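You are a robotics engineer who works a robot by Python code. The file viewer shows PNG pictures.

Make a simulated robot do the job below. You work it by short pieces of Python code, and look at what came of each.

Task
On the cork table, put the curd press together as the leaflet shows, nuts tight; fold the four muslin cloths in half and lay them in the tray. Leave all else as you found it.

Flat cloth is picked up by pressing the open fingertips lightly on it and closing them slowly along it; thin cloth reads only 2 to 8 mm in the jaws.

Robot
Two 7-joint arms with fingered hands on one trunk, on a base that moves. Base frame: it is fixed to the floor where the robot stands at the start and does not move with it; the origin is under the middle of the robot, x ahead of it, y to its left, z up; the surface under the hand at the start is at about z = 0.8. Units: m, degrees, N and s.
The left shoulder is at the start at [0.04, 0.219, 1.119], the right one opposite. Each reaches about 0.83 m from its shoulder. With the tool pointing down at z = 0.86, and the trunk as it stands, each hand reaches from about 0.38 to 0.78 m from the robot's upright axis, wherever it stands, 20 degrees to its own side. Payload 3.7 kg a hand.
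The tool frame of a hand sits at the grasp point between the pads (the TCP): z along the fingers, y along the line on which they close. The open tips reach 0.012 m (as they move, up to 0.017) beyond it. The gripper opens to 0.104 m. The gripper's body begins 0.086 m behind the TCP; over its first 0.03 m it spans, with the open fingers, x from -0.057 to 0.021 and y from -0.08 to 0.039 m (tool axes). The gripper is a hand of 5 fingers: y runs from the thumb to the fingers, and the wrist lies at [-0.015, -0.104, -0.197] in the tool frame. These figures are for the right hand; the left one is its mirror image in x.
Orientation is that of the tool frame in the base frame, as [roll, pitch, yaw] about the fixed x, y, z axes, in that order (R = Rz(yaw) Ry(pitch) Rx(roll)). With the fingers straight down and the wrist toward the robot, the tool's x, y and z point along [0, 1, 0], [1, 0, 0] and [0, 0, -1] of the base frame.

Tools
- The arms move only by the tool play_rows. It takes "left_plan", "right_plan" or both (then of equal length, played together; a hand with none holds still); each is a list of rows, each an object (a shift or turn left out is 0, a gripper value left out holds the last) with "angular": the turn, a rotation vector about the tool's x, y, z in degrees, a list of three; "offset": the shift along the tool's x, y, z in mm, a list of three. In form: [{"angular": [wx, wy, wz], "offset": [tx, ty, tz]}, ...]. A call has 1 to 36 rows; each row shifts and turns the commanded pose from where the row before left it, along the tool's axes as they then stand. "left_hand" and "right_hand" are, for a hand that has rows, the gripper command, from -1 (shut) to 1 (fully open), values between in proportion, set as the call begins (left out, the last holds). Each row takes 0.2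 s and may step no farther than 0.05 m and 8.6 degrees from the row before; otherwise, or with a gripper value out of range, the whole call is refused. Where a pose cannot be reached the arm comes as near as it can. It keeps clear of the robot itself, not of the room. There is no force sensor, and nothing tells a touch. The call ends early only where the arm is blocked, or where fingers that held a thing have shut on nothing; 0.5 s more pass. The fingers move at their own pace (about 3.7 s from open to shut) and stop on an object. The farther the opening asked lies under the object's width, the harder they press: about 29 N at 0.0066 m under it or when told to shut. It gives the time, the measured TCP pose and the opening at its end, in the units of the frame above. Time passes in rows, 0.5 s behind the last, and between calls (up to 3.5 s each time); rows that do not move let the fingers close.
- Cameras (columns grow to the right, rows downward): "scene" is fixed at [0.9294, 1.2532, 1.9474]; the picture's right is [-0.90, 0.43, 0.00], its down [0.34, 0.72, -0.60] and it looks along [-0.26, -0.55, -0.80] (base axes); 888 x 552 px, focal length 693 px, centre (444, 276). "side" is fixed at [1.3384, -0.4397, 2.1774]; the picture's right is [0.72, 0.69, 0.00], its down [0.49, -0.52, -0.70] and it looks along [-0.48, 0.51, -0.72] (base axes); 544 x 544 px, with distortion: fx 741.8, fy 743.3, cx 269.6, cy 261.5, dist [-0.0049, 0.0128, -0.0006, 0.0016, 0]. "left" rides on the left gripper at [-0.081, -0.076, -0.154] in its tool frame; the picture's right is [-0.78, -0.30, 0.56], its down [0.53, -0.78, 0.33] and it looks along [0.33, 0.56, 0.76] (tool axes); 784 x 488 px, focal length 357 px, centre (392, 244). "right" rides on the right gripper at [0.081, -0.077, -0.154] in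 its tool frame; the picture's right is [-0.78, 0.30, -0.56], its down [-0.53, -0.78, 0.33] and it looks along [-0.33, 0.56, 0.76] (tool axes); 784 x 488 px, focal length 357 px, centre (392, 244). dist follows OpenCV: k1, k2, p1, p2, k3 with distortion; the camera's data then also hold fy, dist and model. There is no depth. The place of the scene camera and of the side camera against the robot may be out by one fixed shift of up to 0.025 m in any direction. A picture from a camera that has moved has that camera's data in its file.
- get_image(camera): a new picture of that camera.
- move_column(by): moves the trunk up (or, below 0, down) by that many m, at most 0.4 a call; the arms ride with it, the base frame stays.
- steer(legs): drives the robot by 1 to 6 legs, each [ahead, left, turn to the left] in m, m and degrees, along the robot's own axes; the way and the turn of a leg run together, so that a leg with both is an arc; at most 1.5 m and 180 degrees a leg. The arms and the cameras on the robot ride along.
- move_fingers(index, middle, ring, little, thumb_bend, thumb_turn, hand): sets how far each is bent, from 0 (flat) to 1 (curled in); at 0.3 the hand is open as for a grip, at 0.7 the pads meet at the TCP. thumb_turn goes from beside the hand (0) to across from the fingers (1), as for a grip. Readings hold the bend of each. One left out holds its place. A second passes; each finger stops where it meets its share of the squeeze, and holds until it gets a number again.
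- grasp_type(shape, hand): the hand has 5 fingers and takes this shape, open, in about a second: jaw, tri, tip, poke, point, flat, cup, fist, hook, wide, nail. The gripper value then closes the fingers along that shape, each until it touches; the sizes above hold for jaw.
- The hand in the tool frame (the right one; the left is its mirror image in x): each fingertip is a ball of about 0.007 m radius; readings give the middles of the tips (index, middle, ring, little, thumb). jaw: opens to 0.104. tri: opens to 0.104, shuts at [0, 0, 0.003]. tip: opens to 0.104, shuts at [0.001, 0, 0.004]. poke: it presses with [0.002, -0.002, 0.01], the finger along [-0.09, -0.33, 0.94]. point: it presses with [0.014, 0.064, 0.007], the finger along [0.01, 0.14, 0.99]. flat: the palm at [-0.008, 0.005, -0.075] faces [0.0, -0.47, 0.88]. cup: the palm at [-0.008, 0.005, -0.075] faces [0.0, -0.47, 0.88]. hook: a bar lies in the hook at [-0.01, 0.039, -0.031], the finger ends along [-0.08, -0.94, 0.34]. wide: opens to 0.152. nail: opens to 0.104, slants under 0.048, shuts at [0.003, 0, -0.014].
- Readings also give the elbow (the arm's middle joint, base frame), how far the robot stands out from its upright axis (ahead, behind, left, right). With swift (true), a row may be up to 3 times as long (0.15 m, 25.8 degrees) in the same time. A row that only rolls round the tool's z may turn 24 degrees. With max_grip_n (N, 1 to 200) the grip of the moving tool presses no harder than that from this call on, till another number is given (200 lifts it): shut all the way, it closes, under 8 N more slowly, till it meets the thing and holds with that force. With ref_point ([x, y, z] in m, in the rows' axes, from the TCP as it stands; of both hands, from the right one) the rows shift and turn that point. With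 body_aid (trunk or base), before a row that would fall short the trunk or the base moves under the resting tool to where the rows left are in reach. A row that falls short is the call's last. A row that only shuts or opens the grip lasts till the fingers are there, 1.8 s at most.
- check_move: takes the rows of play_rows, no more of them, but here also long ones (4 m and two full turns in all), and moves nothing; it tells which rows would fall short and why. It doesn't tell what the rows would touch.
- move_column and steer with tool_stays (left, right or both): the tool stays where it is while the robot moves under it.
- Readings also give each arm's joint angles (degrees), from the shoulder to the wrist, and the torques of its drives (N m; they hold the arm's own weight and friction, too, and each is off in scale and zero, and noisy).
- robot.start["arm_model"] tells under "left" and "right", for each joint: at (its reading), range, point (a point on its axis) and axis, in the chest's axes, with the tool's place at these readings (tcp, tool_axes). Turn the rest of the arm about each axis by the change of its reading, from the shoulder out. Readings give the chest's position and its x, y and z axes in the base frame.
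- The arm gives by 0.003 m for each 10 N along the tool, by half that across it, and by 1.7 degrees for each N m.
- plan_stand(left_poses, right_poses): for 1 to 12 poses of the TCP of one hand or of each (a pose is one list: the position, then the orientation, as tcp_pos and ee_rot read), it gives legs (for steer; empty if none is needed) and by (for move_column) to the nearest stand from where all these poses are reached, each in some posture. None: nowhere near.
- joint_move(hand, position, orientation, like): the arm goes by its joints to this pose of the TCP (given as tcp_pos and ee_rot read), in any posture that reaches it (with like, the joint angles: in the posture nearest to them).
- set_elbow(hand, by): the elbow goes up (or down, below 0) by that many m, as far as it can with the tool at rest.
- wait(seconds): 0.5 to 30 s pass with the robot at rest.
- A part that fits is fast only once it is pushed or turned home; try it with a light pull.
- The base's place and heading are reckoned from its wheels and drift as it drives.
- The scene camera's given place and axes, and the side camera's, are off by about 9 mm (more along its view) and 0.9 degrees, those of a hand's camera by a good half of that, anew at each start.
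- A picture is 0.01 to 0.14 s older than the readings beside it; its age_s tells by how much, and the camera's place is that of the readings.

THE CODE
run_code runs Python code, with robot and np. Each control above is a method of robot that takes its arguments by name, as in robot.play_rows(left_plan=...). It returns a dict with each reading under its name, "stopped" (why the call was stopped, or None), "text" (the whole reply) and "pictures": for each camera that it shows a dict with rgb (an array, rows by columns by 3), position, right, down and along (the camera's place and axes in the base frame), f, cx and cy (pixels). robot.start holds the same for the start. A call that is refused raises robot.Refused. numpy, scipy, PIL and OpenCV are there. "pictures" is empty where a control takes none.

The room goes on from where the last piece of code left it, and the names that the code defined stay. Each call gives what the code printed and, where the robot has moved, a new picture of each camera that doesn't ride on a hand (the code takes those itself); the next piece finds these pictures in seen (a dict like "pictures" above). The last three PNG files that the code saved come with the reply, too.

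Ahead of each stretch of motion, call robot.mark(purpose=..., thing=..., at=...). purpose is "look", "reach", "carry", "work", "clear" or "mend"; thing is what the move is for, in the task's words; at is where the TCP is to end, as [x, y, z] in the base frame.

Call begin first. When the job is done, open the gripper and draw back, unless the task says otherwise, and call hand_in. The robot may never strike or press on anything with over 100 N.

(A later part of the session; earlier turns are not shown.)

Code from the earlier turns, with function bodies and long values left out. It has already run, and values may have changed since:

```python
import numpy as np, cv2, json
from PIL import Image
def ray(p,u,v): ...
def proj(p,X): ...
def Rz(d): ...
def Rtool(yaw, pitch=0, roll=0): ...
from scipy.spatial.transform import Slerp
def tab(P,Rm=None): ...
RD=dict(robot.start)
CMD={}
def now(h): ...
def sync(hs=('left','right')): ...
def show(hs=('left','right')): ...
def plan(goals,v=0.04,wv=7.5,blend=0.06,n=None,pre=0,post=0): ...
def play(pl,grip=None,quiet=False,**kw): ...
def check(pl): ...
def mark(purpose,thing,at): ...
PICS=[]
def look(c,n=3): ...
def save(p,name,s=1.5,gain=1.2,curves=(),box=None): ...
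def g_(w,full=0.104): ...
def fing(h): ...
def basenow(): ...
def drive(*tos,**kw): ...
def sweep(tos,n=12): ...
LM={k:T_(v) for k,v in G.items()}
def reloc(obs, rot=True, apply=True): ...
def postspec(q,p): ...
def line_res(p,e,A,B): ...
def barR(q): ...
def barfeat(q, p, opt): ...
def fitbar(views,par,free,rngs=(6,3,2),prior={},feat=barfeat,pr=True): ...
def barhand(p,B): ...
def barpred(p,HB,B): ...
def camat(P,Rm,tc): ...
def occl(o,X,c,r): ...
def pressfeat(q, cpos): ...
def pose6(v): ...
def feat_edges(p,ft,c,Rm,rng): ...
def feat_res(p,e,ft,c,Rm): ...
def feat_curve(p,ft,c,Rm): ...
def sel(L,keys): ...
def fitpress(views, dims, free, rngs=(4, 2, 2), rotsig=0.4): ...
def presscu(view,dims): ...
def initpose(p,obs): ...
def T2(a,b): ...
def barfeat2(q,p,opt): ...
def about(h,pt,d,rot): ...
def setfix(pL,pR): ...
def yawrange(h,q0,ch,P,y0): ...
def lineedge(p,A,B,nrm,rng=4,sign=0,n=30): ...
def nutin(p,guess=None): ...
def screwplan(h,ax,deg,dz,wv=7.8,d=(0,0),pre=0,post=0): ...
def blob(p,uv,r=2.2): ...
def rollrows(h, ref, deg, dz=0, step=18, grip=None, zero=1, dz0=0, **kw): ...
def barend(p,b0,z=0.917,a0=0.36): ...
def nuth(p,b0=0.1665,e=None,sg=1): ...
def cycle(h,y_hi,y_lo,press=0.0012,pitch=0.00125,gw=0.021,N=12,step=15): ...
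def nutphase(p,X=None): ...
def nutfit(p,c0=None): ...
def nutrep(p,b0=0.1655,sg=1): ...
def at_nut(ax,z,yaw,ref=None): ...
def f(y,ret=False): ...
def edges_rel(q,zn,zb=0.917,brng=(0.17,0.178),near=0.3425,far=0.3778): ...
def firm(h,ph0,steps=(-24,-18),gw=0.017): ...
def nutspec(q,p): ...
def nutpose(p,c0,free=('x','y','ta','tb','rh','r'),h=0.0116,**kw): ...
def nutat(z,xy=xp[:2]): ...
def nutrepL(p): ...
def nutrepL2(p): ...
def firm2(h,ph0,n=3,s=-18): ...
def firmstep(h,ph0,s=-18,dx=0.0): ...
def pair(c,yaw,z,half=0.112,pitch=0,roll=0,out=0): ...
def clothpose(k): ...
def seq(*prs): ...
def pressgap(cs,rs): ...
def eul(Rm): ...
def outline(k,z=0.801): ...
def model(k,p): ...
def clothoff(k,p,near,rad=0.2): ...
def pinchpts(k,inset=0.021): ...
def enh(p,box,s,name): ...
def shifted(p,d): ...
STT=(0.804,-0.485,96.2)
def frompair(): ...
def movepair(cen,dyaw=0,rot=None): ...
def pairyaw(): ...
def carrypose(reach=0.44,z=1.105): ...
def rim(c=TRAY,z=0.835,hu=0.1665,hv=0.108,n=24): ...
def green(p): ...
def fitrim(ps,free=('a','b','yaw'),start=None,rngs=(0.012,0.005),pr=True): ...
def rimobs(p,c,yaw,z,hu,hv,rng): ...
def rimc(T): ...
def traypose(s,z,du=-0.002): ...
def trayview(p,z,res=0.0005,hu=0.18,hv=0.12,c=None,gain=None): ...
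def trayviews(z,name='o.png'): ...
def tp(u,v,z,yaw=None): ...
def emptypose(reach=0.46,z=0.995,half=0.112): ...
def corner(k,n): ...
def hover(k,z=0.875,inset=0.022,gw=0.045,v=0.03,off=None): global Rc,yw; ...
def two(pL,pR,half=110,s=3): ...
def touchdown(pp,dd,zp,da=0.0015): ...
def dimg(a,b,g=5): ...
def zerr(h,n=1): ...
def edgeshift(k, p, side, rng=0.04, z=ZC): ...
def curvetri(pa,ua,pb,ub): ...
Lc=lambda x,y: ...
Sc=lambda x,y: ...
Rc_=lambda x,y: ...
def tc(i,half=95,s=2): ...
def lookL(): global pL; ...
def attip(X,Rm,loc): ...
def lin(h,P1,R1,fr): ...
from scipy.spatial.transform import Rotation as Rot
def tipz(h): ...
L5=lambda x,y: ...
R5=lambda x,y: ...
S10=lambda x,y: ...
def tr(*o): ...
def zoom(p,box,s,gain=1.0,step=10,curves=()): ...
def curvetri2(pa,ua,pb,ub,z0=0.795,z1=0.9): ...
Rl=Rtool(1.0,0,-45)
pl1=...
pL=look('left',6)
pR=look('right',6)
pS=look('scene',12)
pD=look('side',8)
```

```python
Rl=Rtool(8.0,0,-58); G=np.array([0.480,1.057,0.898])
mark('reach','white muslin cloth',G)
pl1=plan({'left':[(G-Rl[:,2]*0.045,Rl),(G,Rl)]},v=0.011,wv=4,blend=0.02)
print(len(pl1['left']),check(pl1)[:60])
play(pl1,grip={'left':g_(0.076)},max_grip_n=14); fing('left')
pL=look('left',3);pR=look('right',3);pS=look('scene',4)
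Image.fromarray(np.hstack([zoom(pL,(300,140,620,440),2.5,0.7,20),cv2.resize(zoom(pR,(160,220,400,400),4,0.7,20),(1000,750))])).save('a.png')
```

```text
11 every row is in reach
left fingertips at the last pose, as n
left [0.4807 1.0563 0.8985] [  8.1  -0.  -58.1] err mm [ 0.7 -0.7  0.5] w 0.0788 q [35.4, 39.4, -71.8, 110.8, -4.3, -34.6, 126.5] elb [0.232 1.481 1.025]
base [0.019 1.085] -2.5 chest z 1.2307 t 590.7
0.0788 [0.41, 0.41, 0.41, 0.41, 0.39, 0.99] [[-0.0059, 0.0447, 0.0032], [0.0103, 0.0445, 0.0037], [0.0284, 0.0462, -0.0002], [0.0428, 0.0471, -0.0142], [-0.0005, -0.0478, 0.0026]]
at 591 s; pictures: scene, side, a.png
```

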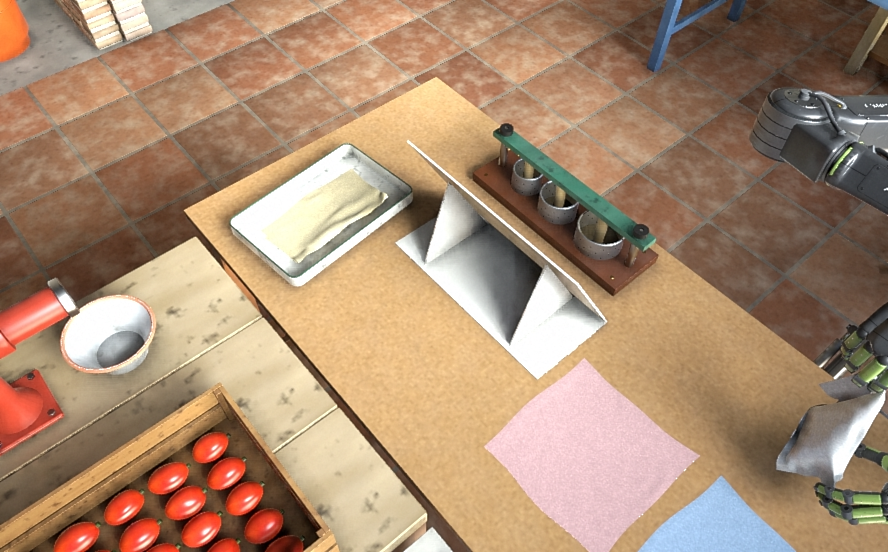

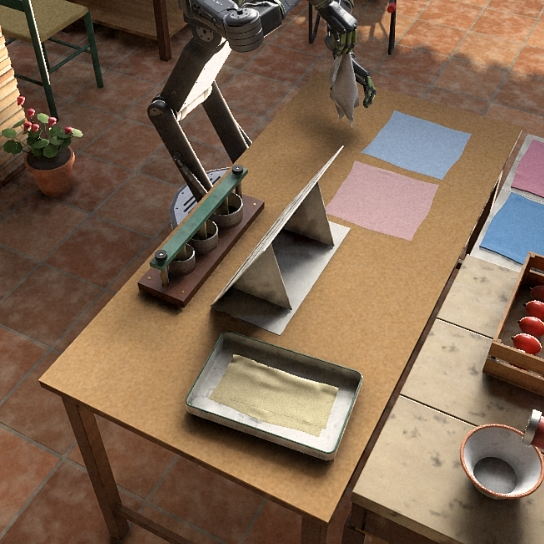

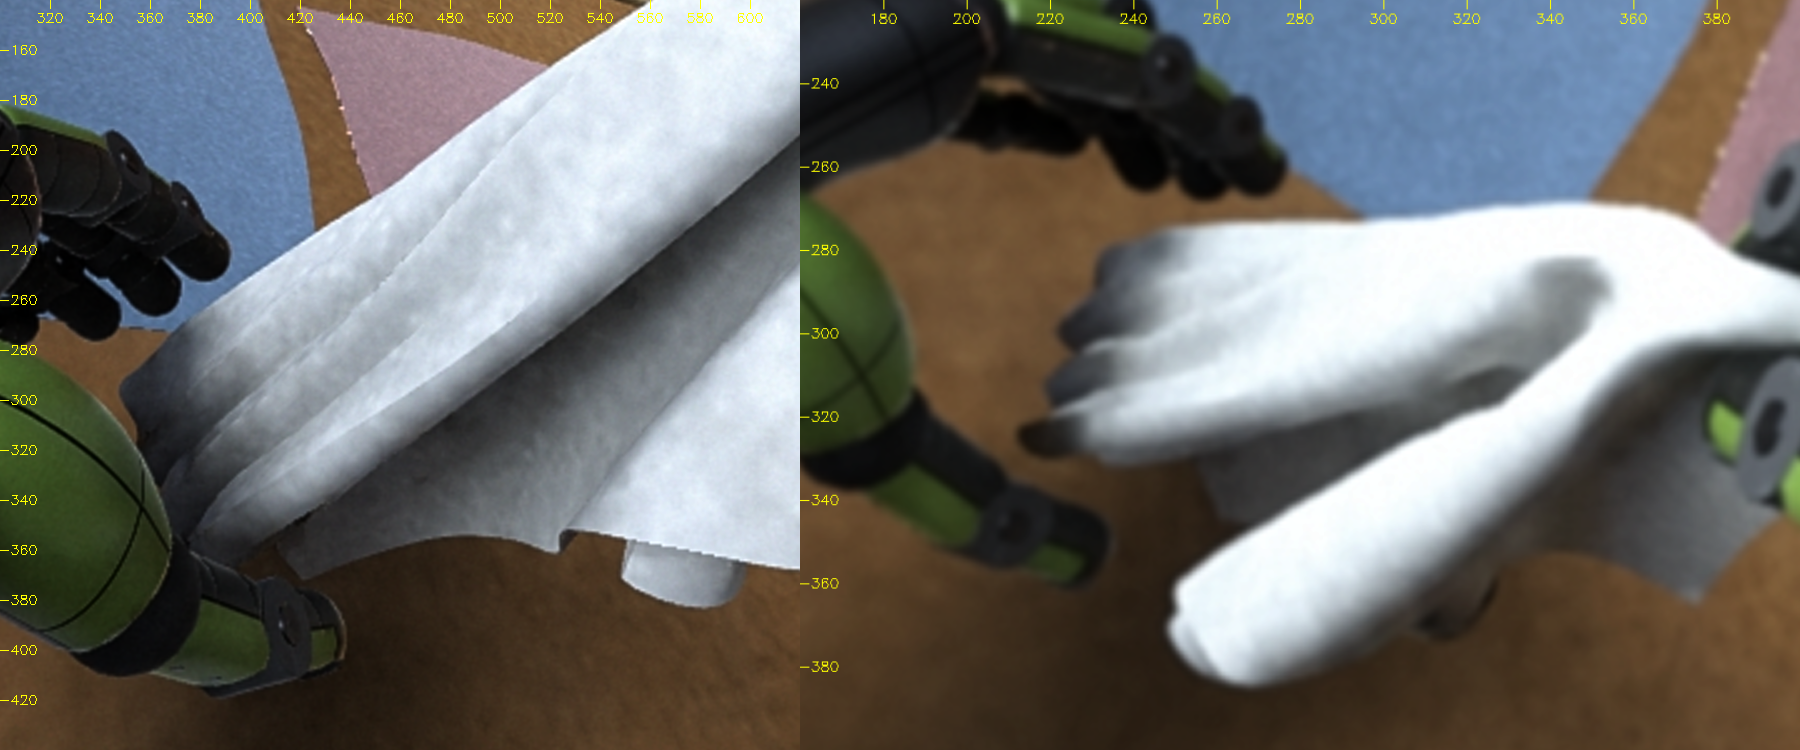

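```python
pLa=[p for p in PICS if p['cam']=='left'][-2]
print('C1',tr((pLa,(458,242)),(pL,(348,295))),tr((pR,(231,285)),(pL,(348,295))))
print('N',tr((pLa,(535,302)),(pL,(421,371))))
P,Rm=now('left'); T=np.array(RD['left_fingertips']); print((P+T@Rm.T).round(4))
print(proj(pR,P+T@Rm.T).round(0), proj(pL,P+T@Rm.T).round(0))
```

```text
C1 (array([0.502 , 1.0724, 0.8773]), [0.0014, 0.0014]) (array([0.4951, 1.0723, 0.882 ]), [0.0028, 0.0028])
N (array([0.4627, 1.0173, 0.8484]), [0.0007, 0.0007])
[[0.5258 1.0568 0.9018]
 [0.5244 1.0648 0.8878]
 [0.5243 1.0778 0.8745]
 [0.5224 1.0972 0.8697]
 [0.4337 1.0471 0.8976]]
[[266. 259.]
 [255. 261.]
 [240. 258.]
 [220. 251.]
 [221. 351.]] [[380. 241.]
 [361. 255.]
 [336. 265.]
 [304. 269.]
 [422. 394.]]
at 591 s; pictures: none, as the robot has not moved
```

```python
G2=G+Rl[:,2]*0.002+[0,-0.001,0.002]
mark('work','white muslin cloth',G2)
play({'left':lin('left',G2,Rl,[0.3,0.6,1.0]+[1.0]*11)},grip={'left':-1},max_grip_n=14); fing('left')
pL=look('left',3);pR=look('right',3);pS=look('scene',4)
Image.fromarray(np.hstack([zoom(pL,(300,140,620,440),2.5,0.7,20),cv2.resize(zoom(pR,(160,220,400,400),4,0.7,20),(1000,750))])).save('a.png')
Image.fromarray(zoom(pS,(760,370,888,530),6,0.6)).save('b.png')
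```

```text
left [0.4807 1.0537 0.8995] [  8.1  -0.  -58. ] err mm [ 0.5 -0.7  0.6] w 0.0 q [35.5, 39.0, -71.9, 110.8, -4.2, -35.0, 126.3] elb [0.233 1.48  1.024]
base [0.019 1.085] -2.5 chest z 1.2307 t 596.8
0.0 [0.7, 0.71, 0.72, 0.72, 0.7, 1.0] [[-0.0089, 0.0029, 0.0035], [0.0112, -0.0002, 0.0035], [0.0278, -0.0005, 0.0006], [0.0415, 0.0005, -0.0122], [-0.0005, -0.0081, 0.0041]]
at 597 s; pictures: scene, side, a.png, b.png
```

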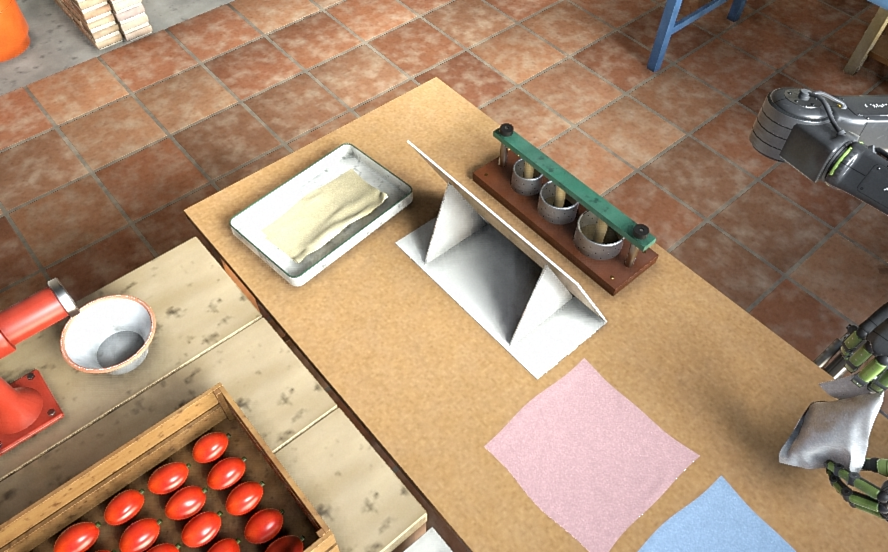

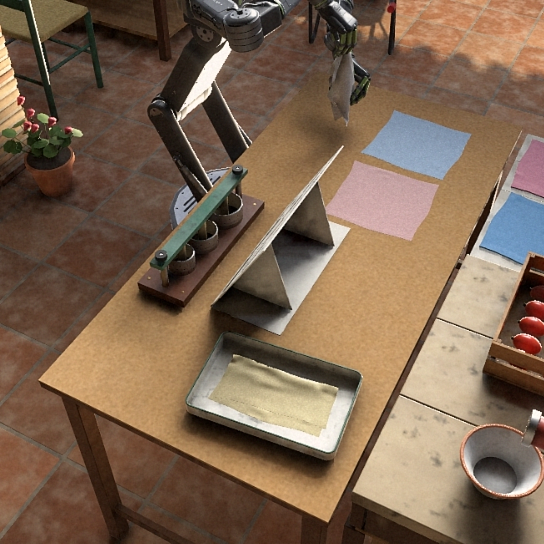

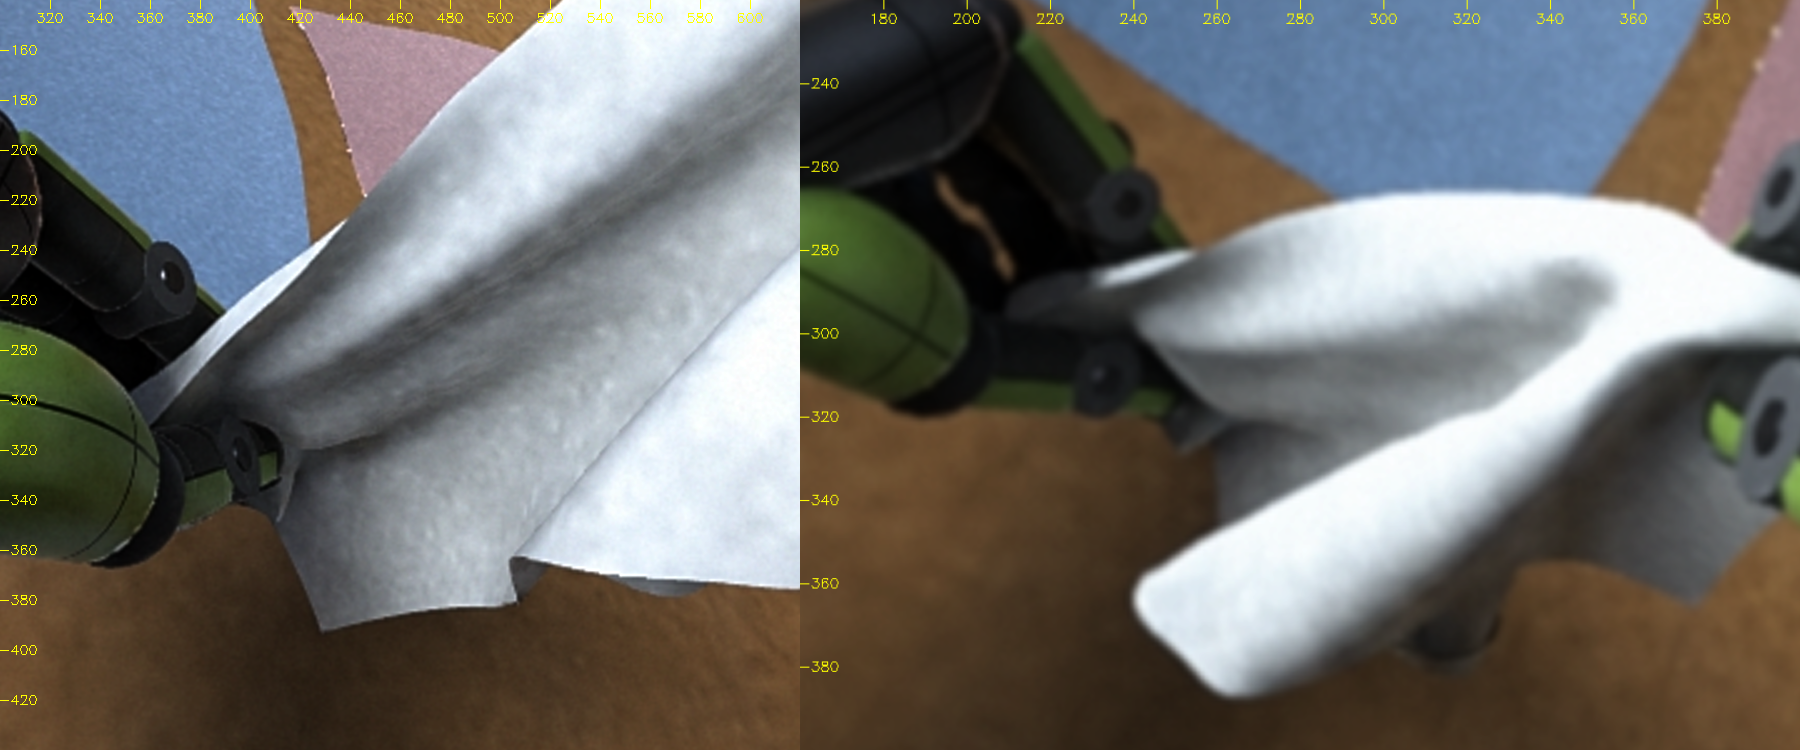

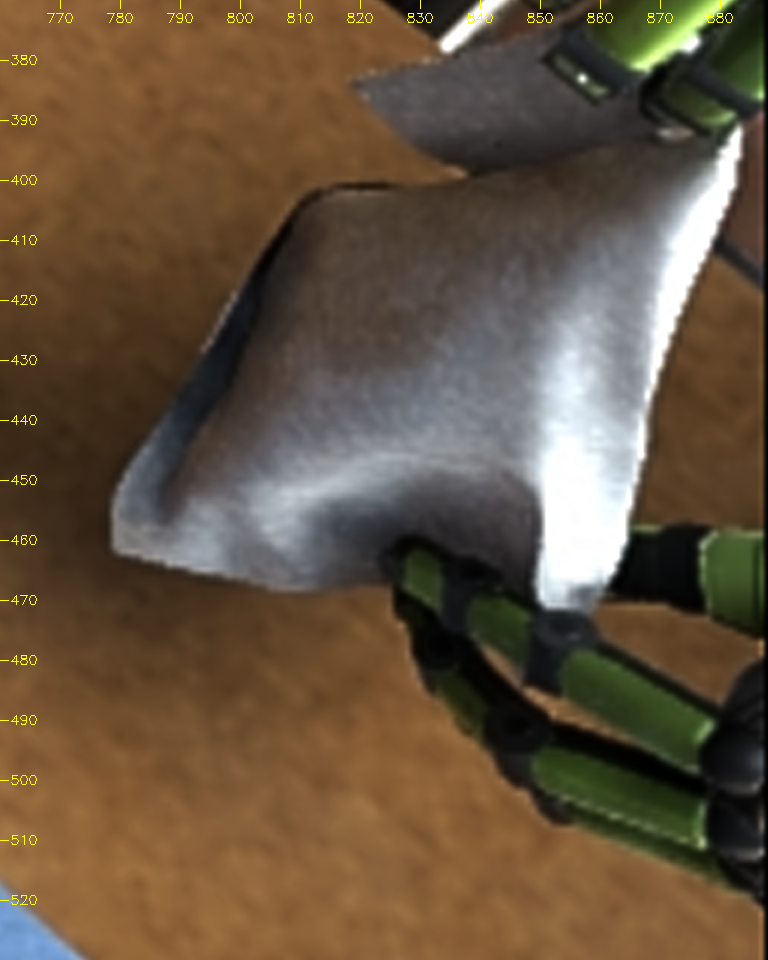

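```python
PR0,RR0=tab(*CMD['right']); PL0,RL0=tab(*CMD['left'])
b_=basenow(); cen=np.r_[b_[:2]+Rz(b_[2])[:2,0]*0.445,1.105]; u_=Rz(b_[2])@[0,1,0]
PR1=cen-u_*0.1025; PL1=cen+u_*0.1025; RR1=Rtool(b_[2]); RL1=Rtool(b_[2],0,-12)
d0=PL0-PR0; d1=PL1-PR1; wl=[];wr=[]
for f in np.linspace(0,1,9)[1:]:
    d=d0/np.linalg.norm(d0)*(1-f)+d1/np.linalg.norm(d1)*f; d*= (np.linalg.norm(d0)*(1-f)+np.linalg.norm(d1)*f)/np.linalg.norm(d)
    pr=PR0+(PR1-PR0)*f
    wr.append((pr,Slerp([0,1],Rot.from_matrix([RR0,RR1]))([f]).as_matrix()[0])); wl.append((pr+d,Slerp([0,1],Rot.from_matrix([RL0,RL1]))([f]).as_matrix()[0]))
pl1=plan({'left':wl,'right':wr},v=0.016,wv=4,blend=0.01,post=2)
print(len(pl1['left']),check(pl1)[:60],np.round([np.linalg.norm(a[0]-b[0]) for a,b in zip(pl1['left'],pl1['right'])],3))
mark('carry','white muslin cloth',PL1)
play(pl1,max_grip_n=14); fing('left')
robot.get_image(camera='left')
pL=look('left',3);pR=look('right',3);pS=look('scene',4);pD=look('side',6)
Image.fromarray(np.hstack([save(pL,None,1.0,0.8),save(pR,None,1.0,0.8)])).save('a.png')
Image.fromarray(np.hstack([zoom(pS,(760,350,888,520),5,0.7),zoom(pD,(305,10,390,95),10,1.3)])).save('b.png')
```

```text
20 every row is in reach
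left fingertips at the last pose, as n [0.199 0.199 0.199 0.199 0.199 0.199 0.2   0.2   0.201 0.201 0.202 0.203
 0.203 0.204 0.204 0.204 0.205 0.205 0.205 0.205]
left [0.4685 1.1682 1.1053] [ -2.6  -0.  -12.2] err mm [0.7 0.3 0.3] w 0.0 q [92.5, 47.7, -78.5, 126.6, 64.6, -82.2, 83.5] elb [0.307 1.512 1.244]
right [0.4589 0.9619 1.1048] [-2.2 -0.  -0.3] err mm [ 0.  -1.2 -0.2] w 0.0032 q [97.4, 39.4, -82.9, 123.7, 64.3, -92.3, 81.7] elb [0.294 0.666 1.266]
base [0.019 1.085] -2.5 chest z 1.2299 t 600.9
0.0 [0.7, 0.71, 0.72, 0.72, 0.7, 1.0] [[-0.0089, 0.0029, 0.0035], [0.0112, -0.0002, 0.0035], [0.0278, -0.0005, 0.0006], [0.0415, 0.0005, -0.0122], [-0.0005, -0.0081, 0.0041]]
at 601 s; pictures: scene, side, a.png, b.png
```

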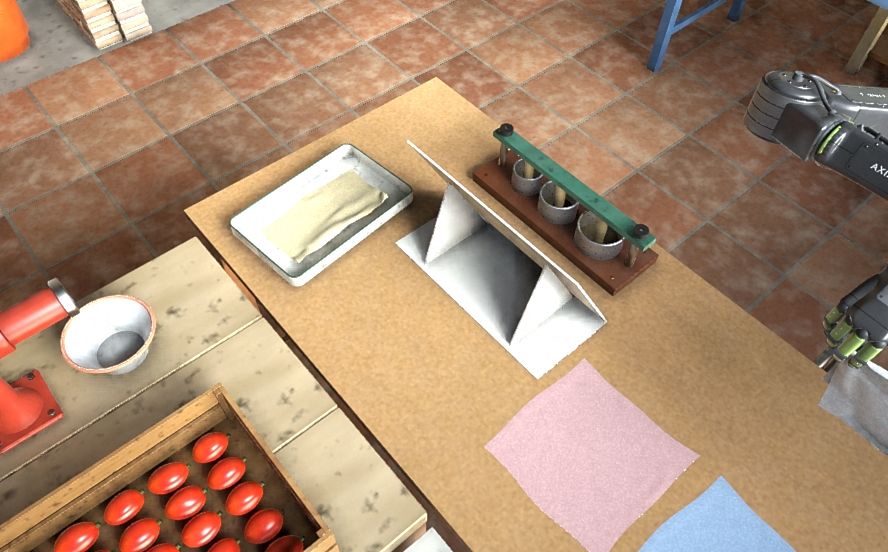

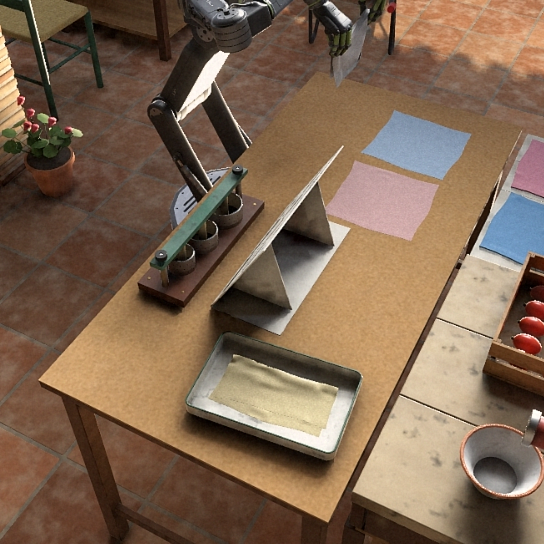

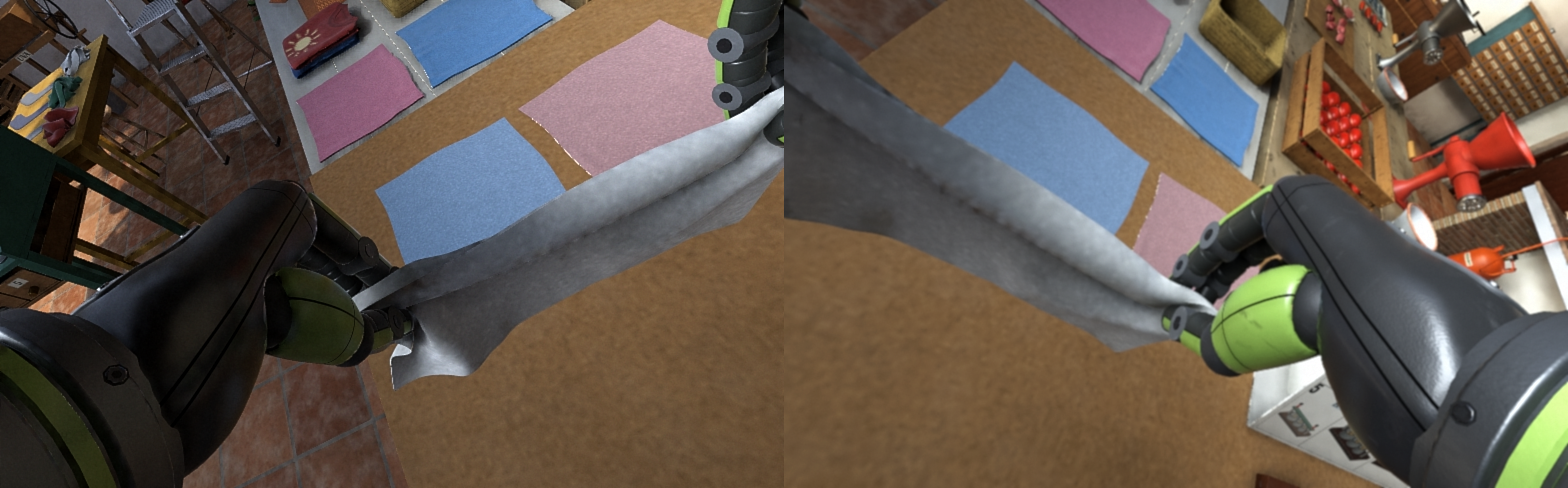

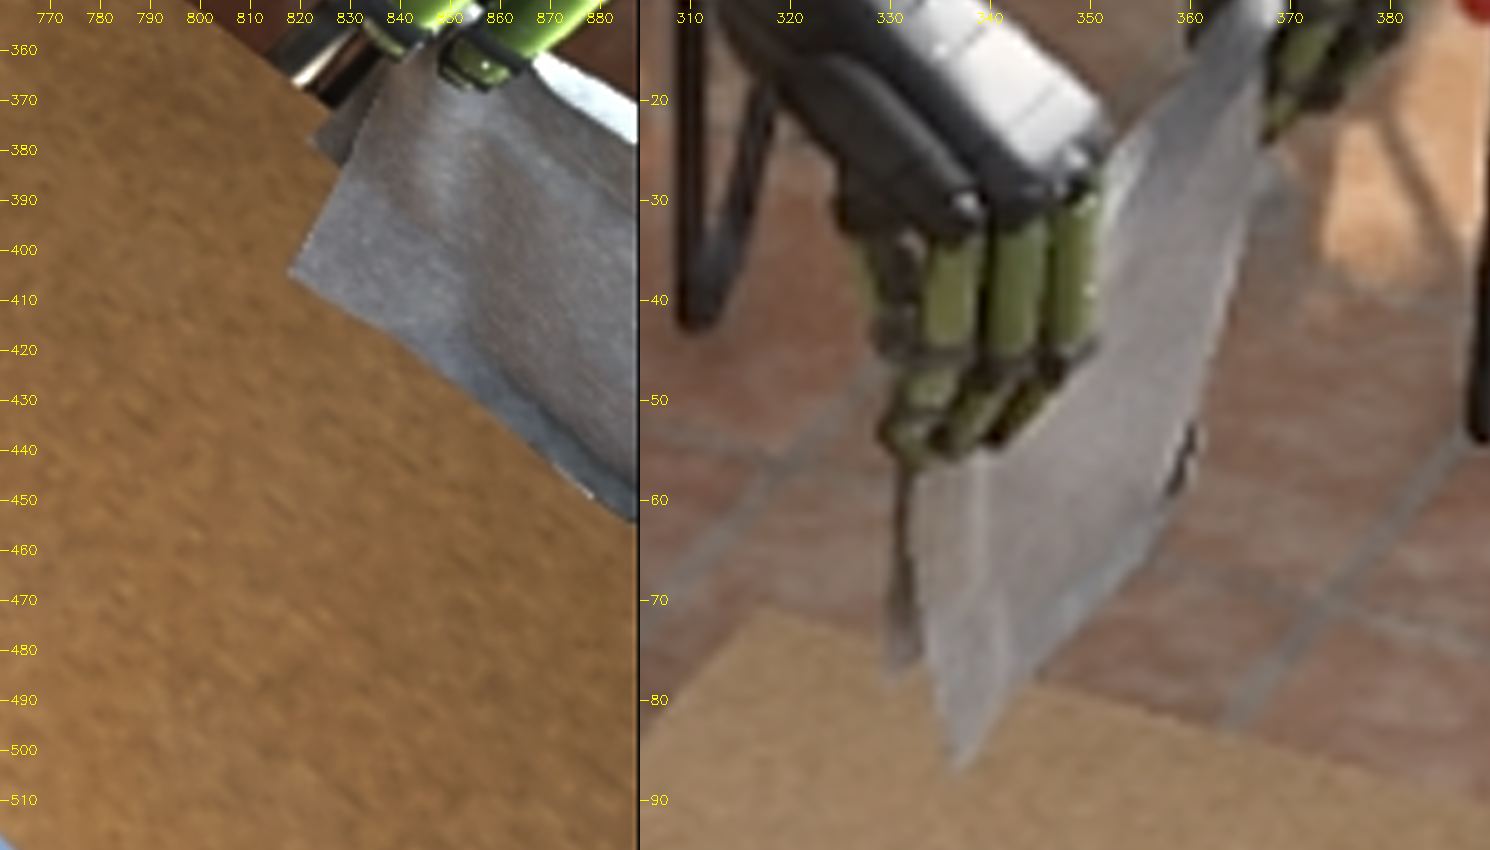

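```python
pL=look('left',4);pR=look('right',4);pS=look('scene',8);pD=look('side',16)
Image.fromarray(np.hstack([zoom(pS,(798,350,888,470),7,0.7),zoom(pD,(320,10,390,94),10,1.3)])).save('b.png')
Image.fromarray(np.hstack([zoom(pL,(360,250,560,410),4,1.0,20),zoom(pR,(220,230,420,390),4,1.0,20)])).save('a.png')
print('NR',tr((pS,(822,378)),(pD,(330,77))),tr((pS,(822,378)),(pR,(331,351))),'FR',tr((pS,(818,404)),(pD,(337,87))))
print('far hem'); curvetri2(pS,[(840,418),(860,435),(877,449),(887,454)],pD,[(337,87),(343,78),(350,71),(356,65),(358,59),(361,52)],0.9,1.1)
print('near hem'); curvetri2(pL,[(520,322),(600,280),(680,240),(740,221)],pR,[(0,218),(60,228),(110,236),(160,262),(240,302),(300,335),(331,351)],0.9,1.1)
```

```text
NR (array([0.4475, 0.9582, 1.0177]), [0.0025, 0.0025]) (array([0.4474, 0.9562, 1.0148]), [0.0019, 0.0019]) FR (array([0.4623, 0.9784, 0.979 ]), [0.0007, 0.0007])
far hem
(840, 418) [([0.459, 1.012, 0.98], [341.0, 81.0], 0.0)]
(860, 435) [([0.449, 1.047, 0.965], [342.0, 79.0], 0.0)]
(877, 449) [([0.449, 1.076, 0.964], [346.0, 75.0], 0.0), ([0.45, 1.076, 0.965], [346.0, 75.0], 0.0)]
(887, 454) [([0.475, 1.084, 1.002], [356.0, 65.0], 0.0)]
near hem
(520, 322) [([0.484, 1.1, 0.902], [150.0, 257.0], 0.5), ([0.484, 1.1, 0.904], [150.0, 257.0], 0.4), ([0.483, 1.1, 0.907], [149.0, 257.0], 0.4), ([0.483, 1.1, 0.909], [149.0, 257.0], 0.3), ([0.482, 1.1, 0.912], [148.0, 256.0], 0.3), ([0.481, 1.1, 0.914], [148.0, 256.0], 0.2), ([0.481, 1.1, 0.916], [147.0, 256.0], 0.2), ([0.48, 1.101, 0.918], [147.0, 255.0], 0.1), ([0.48, 1.101, 0.92], [146.0, 255.0], 0.1), ([0.479, 1.101, 0.922], [146.0, 255.0], 0.0), ([0.478, 1.101, 0.924], [145.0, 254.0], 0.1), ([0.478, 1.101, 0.927], [145.0, 254.0], 0.1), ([0.477, 1.101, 0.929], [144.0, 254.0], 0.1), ([0.477, 1.101, 0.931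], [144.0, 253.0], 0.2), ([0.476, 1.101, 0.933], [143.0, 253.0], 0.2), ([0.476, 1.102, 0.935], [143.0, 253.0], 0.3), ([0.475, 1.102, 0.937], [142.0, 252.0], 0.3), ([0.475, 1.102, 0.938], [142.0, 252.0], 0.4), ([0.474, 1.102, 0.94], [141.0, 252.0], 0.4), ([0.474, 1.102, 0.942], [141.0, 251.0], 0.5), ([0.473, 1.102, 0.944], [140.0, 251.0], 0.5), ([0.473, 1.102, 0.946], [140.0, 251.0], 0.6), ([0.472, 1.102, 0.948], [139.0, 250.0], 0.6), ([0.472, 1.102, 0.95], [139.0, 250.0], 0.7), ([0.471, 1.103, 0.951], [138.0, 250.0], 0.7), ([0.471, 1.103, 0.953], [138.0, 249.0], 0.8), ([0.47, 1.103, 0.955], [137.0, 249.0], 0.8), ([0.47, 1.103, 0.956], [137.0, 249.0], 0.9), ([0.47, 1.103, 0.958], [136.0, 249.0], 0.9), ([0.469, 1.103, 0.96], [135.0, 248.0], 1.0), ([0.469, 1.103, 0.962], [135.0, 248.0], 1.0), ([0.468, 1.103, 0.963], [134.0, 248.0], 1.1), ([0.468, 1.103, 0.965], [134.0, 247.0], 1.1), ([0.467, 1.103, 0.966], [133.0, 247.0], 1.2), ([0.467, 1.104, 0.968], [133.0, 247.0], 1.2), ([0.467, 1.104, 0.969], [133.0, 246.0], 1.3), ([0.466, 1.104, 0.971], [132.0, 246.0], 1.3), ([0.466, 1.104, 0.972], [131.0, 246.0], 1.4), ([0.465, 1.104, 0.974], [131.0, 245.0], 1.4), ([0.465, 1.104, 0.976], [130.0, 245.0], 1.5), ([0.465, 1.104, 0.977], [130.0, 245.0], 1.5), ([0.464, 1.104, 0.978], [129.0, 244.0], 1.6), ([0.463, 1.104, 0.981], [128.0, 244.0], 1.7), ([0.463, 1.105, 0.984], [127.0, 243.0], 1.8), ([0.462, 1.105, 0.987], [126.0, 242.0], 1.9), ([0.461, 1.105, 0.991], [125.0, 241.0], 2.0), ([0.459, 1.105, 0.998], [122.0, 240.0], 2.3)]
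(600, 280) []
(680, 240) []
(740, 221) []
at 601 s; pictures: b.png, a.png
```

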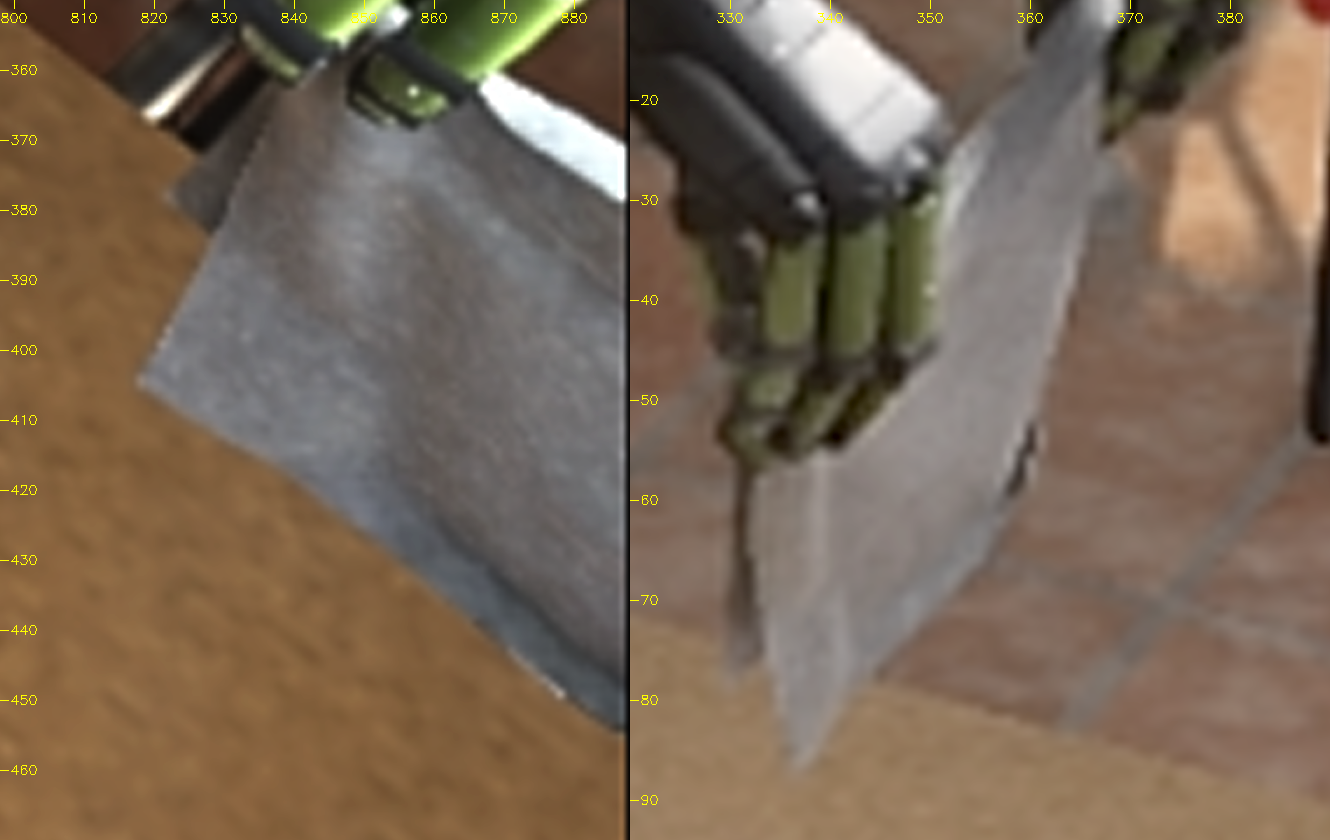

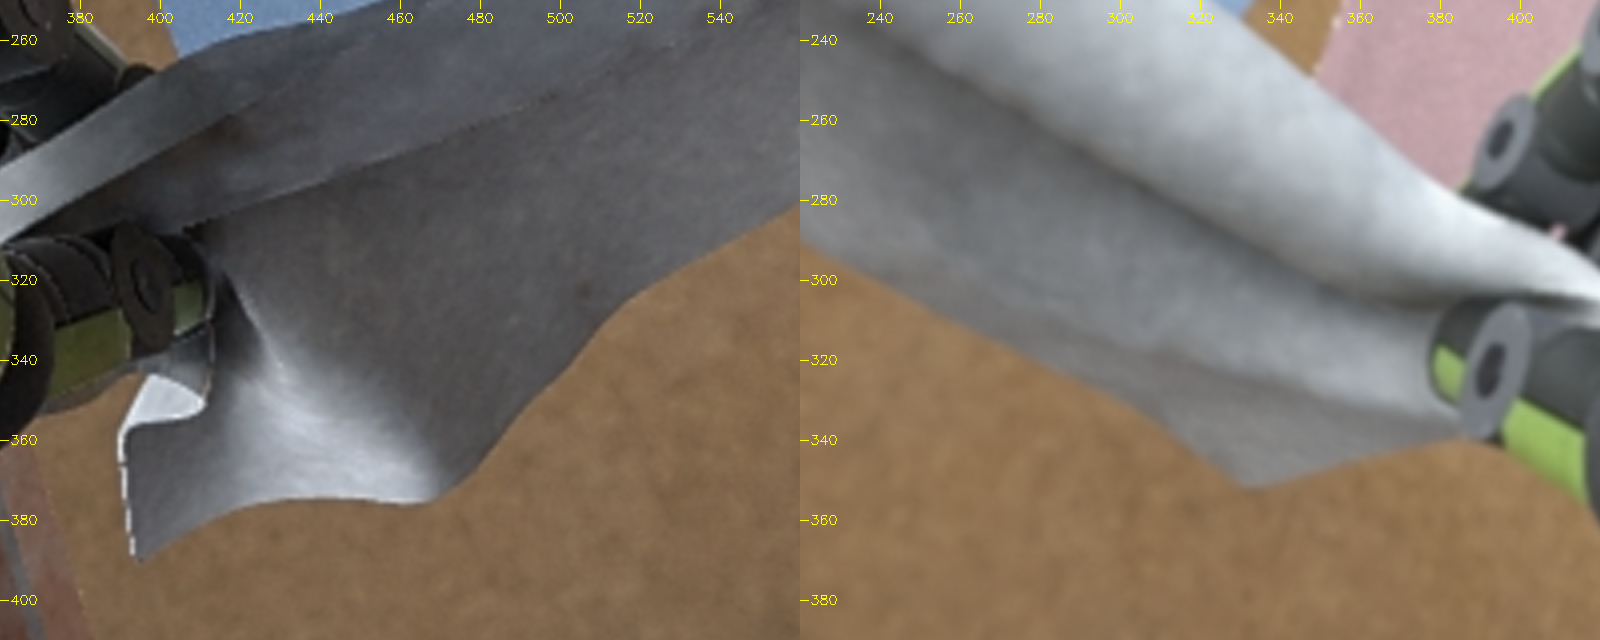

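```python
def onplane(p,uv,da=0):
    Pr,Pl=now('right')[0],now('left')[0]; t=(Pl-Pr);t[2]=0;t/=np.linalg.norm(t); n=np.array([t[1],-t[0],0]); o,d=ray(p,*uv); X=o+d*((Pr+n*da-o)@n)/(d@n); return round(float((X-Pr)@t),3),round(float(X[2]-(Pr[2]-0.004)),3)
for da in (-0.012,0,0.012):
    print('da',da)
    print(' far side cam',[onplane(pD,uv,da) for uv in [(337,87),(343,78),(350,71),(356,65),(358,59),(361,52)]])
    print(' far scene',[onplane(pS,uv,da) for uv in [(818,404),(840,418),(860,435),(877,449),(887,454)]])
    print(' near L',[onplane(pL,uv,da) for uv in [(740,221),(680,240),(600,280),(520,322),(470,374),(394,389)]])
    print(' near R',[onplane(pR,uv,da) for uv in [(331,351),(300,333),(220,290),(110,236),(0,218)]])
print(tr((pL,(740,221)),(pR,(331,351))))
```

```text
da -0.012
 far side cam [(0.047, -0.143), (0.086, -0.132), (0.134, -0.133), (0.176, -0.134), (0.187, -0.119), (0.205, -0.104)]
 far scene [(0.016, -0.141), (0.051, -0.133), (0.085, -0.134), (0.113, -0.133), (0.126, -0.127)]
 near L [(-0.0, -0.072), (0.04, -0.058), (0.088, -0.067), (0.144, -0.083), (0.204, -0.179), (0.259, -0.116)]
 near R [(-0.008, -0.085), (0.02, -0.082), (0.079, -0.081), (0.146, -0.089), (0.223, -0.174)]
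da 0
 far side cam [(0.021, -0.124), (0.059, -0.114), (0.106, -0.115), (0.148, -0.116), (0.159, -0.101), (0.177, -0.087)]
 far scene [(0.017, -0.126), (0.05, -0.118), (0.084, -0.119), (0.112, -0.118), (0.124, -0.112)]
 near L [(-0.027, -0.115), (0.02, -0.099), (0.076, -0.11), (0.142, -0.127), (0.212, -0.24), (0.277, -0.167)]
 near R [(-0.023, -0.126), (0.009, -0.123), (0.078, -0.122), (0.156, -0.131), (0.247, -0.231)]
da 0.012
 far side cam [(-0.005, -0.106), (0.032, -0.096), (0.079, -0.097), (0.119, -0.098), (0.13, -0.083), (0.148, -0.069)]
 far scene [(0.017, -0.111), (0.05, -0.103), (0.083, -0.103), (0.11, -0.103), (0.123, -0.097)]
 near L [(-0.053, -0.158), (0.0, -0.139), (0.065, -0.152), (0.14, -0.172), (0.22, -0.301), (0.294, -0.218)]
 near R [(-0.039, -0.168), (-0.003, -0.164), (0.077, -0.163), (0.167, -0.173), (0.27, -0.287)]
(array([0.4489, 0.9537, 1.0139]), [0.0017, 0.0017])
at 601 s; pictures: none, as the robot has not moved
```

```python
print(STT,{k:np.round(v,3) for k,v in LM.items()})
route=[(-0.14,-0.12,0),(0.30,-0.57,90)]
sweep(route+[STT])
mark('carry','white muslin cloth',[0.757,-0.043,1.105])
drive(*route); fing('left'); fing('right')
pL=look('left',2);pR=look('right',2)
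Image.fromarray(np.hstack([save(pL,None,1.0,1,curves=[np.array(list(LM.values()))]),save(pR,None,1.0,1,curves=[np.array(list(LM.values()))])])).save('a.png')
```

```text
(0.804, -0.485, 96.2) {'nut2': array([0.776, 0.235, 0.814]), 'postR': array([0.36 , 0.191, 0.931]), 'bh1': array([0.924, 0.257, 0.813]), 'bh2': array([0.876, 0.623, 0.813]), 'folS': array([0.741, 0.481, 0.887]), 'folL': array([ 0.337, -0.08 ,  0.887]), 'st1': array([0.676, 0.199, 0.802]), 'st2': array([0.676, 0.621, 0.802]), 'st3': array([0.484, 0.198, 0.801]), 'pink': array([0.837, 0.653, 0.8  ]), 'nut1': array([0.482, 0.149, 0.814]), 'screw': array([0.411, 0.192, 0.825]), 'bc': array([0.428, 0.167, 0.824]), 'tabFR': array([ 0.971, -0.167,  0.799]), 'ltop': array([0.634, 0.198, 1.063])}
sweep: leaflet clr 0.155 leg clr 0.165 max a 0.804
legs [[-0.1326, -1.208, 2.48], [-0.0079, -0.699, 90.0]]
left [ 0.15   -0.1044  1.1051] [ 92.4  -0.  -12.3] err mm [0. 0. 0.] w 0.0 q [92.4, 47.7, -78.5, 126.6, 64.6, -82.1, 83.5] elb [-0.178 -0.295  1.244]
right [ 0.3556 -0.0959  1.1051] [92.3 -0.  -0.3] err mm [0. 0. 0.] w 0.0032 q [97.4, 39.1, -82.9, 123.6, 64.4, -92.6, 82.2] elb [ 0.665 -0.234  1.266]
base [ 0.274 -0.546] 91.9 chest z 1.2299 t 612.2
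0.0 [0.7, 0.72, 0.72, 0.72, 0.7, 1.0] [[-0.0089, 0.0029, 0.0035], [0.0112, -0.0002, 0.0035], [0.0278, -0.0005, 0.0006], [0.0415, 0.0005, -0.0122], [-0.0004, -0.0081, 0.0043]]
0.0032 [0.7, 0.71, 0.71, 0.71, 0.68, 1.0] [[0.0067, 0.0065, 0.0045], [-0.0113, 0.005, 0.0021], [-0.0266, 0.002, 0.0014], [-0.0424, 0.0038, -0.0123], [0.0012, -0.0069, 0.0009]]
at 612 s; pictures: scene, side, a.png
```

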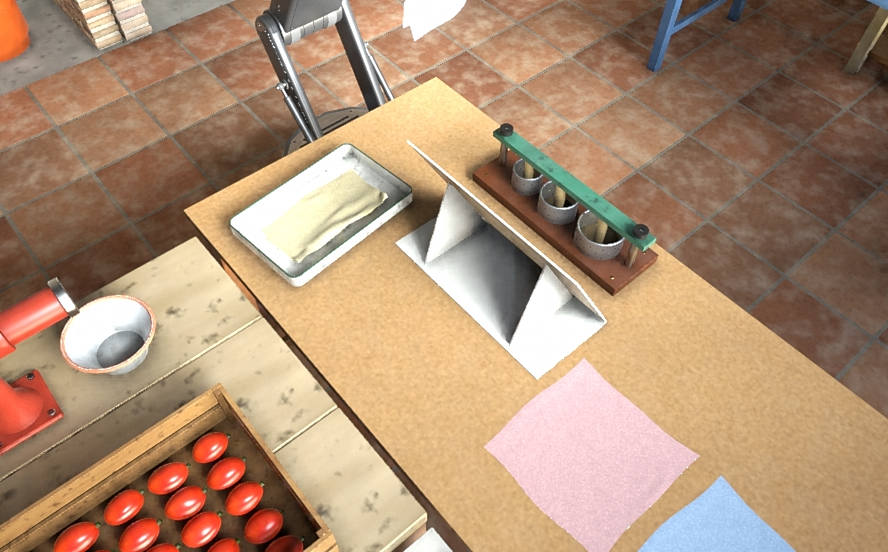

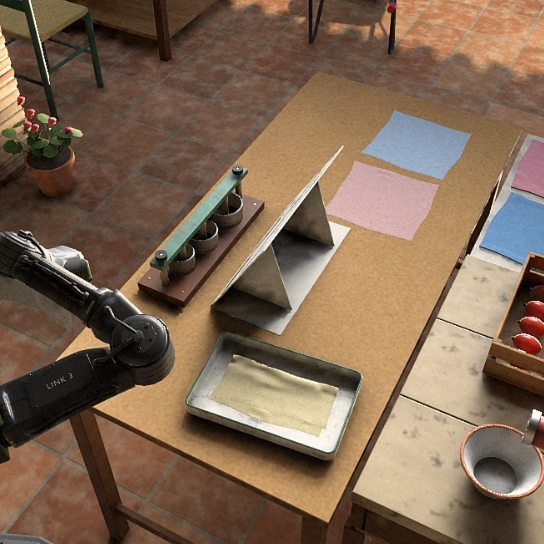

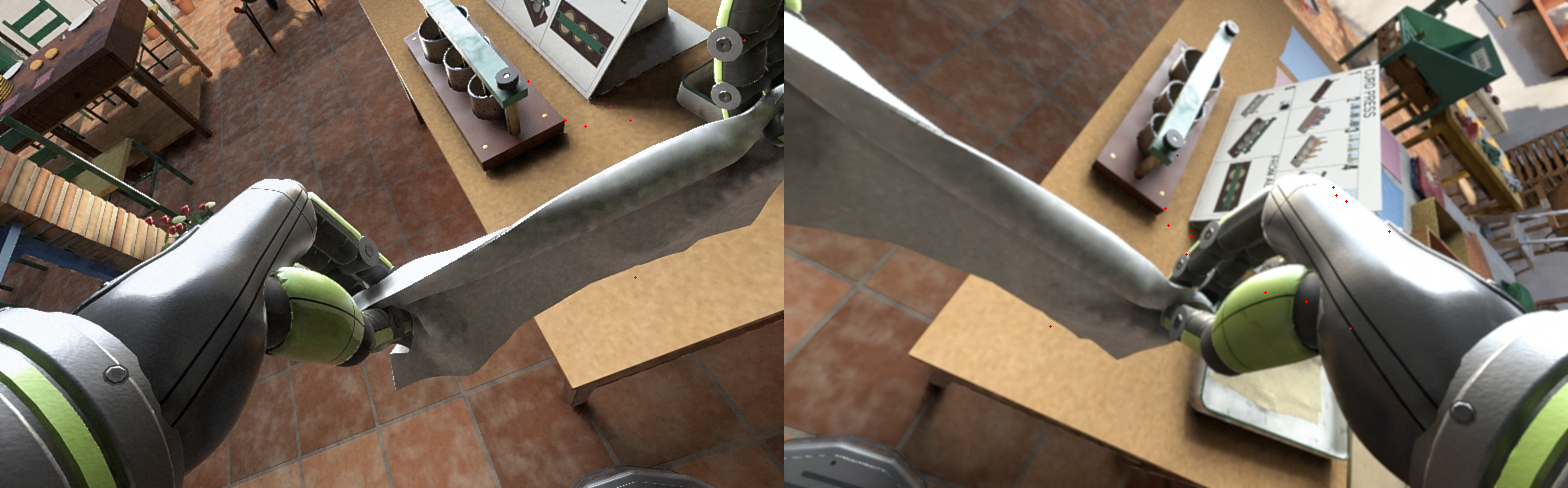

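```python
LM['tabNR']=np.array([0.254,-0.172,0.8])
reloc([(pL,LM['st3'],(589,100)),(pL,LM['screw'],(545,115.5)),(pL,LM['tabNR'],(574,389)),(pR,LM['tabNR'],(124,353)),(pR,LM['st3'],(405,221)),(pR,LM['screw'],(377,194))])
sync(); show()
sweep([STT]);
```

```text
reloc [ 16.9  -27.77  -0.69] res px [ 0.3  1.1  1.2 -0.5  0.  -0.3 -0.6  0.3 -0.2 -1.5  1.9 -2.6]
left [ 0.162  -0.128   1.1051] [ 91.7  -0.  -12.3] err mm [0. 0. 0.] w 0.0 q [92.4, 47.7, -78.5, 126.6, 64.6, -82.1, 83.5] elb [-0.169 -0.315  1.244]
right [ 0.3677 -0.1219  1.1051] [91.6 -0.  -0.3] err mm [0. 0. 0.] w 0.0032 q [97.4, 39.1, -82.9, 123.6, 64.4, -92.6, 82.2] elb [ 0.675 -0.264  1.266]
base [ 0.281 -0.571] 91.2 chest z 1.2299 t 612.2
sweep: leaflet clr 0.19 leg clr 0.167 max a 0.804
at 612 s; pictures: none, as the robot has not moved
```

```python
drive(STT)
pL=look('left',3);pR=look('right',3)
cv_=[np.array([LM[k] for k in('st1','st2','st3','pink','tabFR','ltop')])]
Image.fromarray(np.hstack([save(pL,None,1.0,1,curves=cv_),save(pR,None,1.0,1,curves=cv_)])).save('a.png')
for k in('st1','st2','st3','pink','tabFR','ltop'): print(k,proj(pL,LM[k]).round(0),proj(pR,LM[k]).round(0))
```

```text
legs [[0.0522, -0.5279, 4.97]]
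left [ 0.646  -0.0528  1.1054] [ 96.1   0.  -12.3] err mm [0. 0. 0.] w 0.0 q [92.4, 47.7, -78.5, 126.6, 64.6, -82.2, 83.5] elb [ 0.331 -0.265  1.244]
right [ 0.851  -0.0309  1.1054] [96.   0.  -0.3] err mm [0. 0. 0.] w 0.0032 q [97.4, 39.2, -82.9, 123.6, 64.4, -92.6, 82.2] elb [ 1.168 -0.148  1.266]
base [ 0.799 -0.484] 96.0 chest z 1.2298 t 615.8
st1 [[448. 213.]] [[244. 148.]]
st2 [[395.  67.]] [[366.  37.]]
st3 [[344. 256.]] [[116.  46.]]
pink [[459.  25.]] [[425.  86.]]
tabFR [[883. 411.]] [[268. 534.]]
ltop [[347. 101.]] [[276. -53.]]
at 616 s; pictures: scene, side, a.png
```

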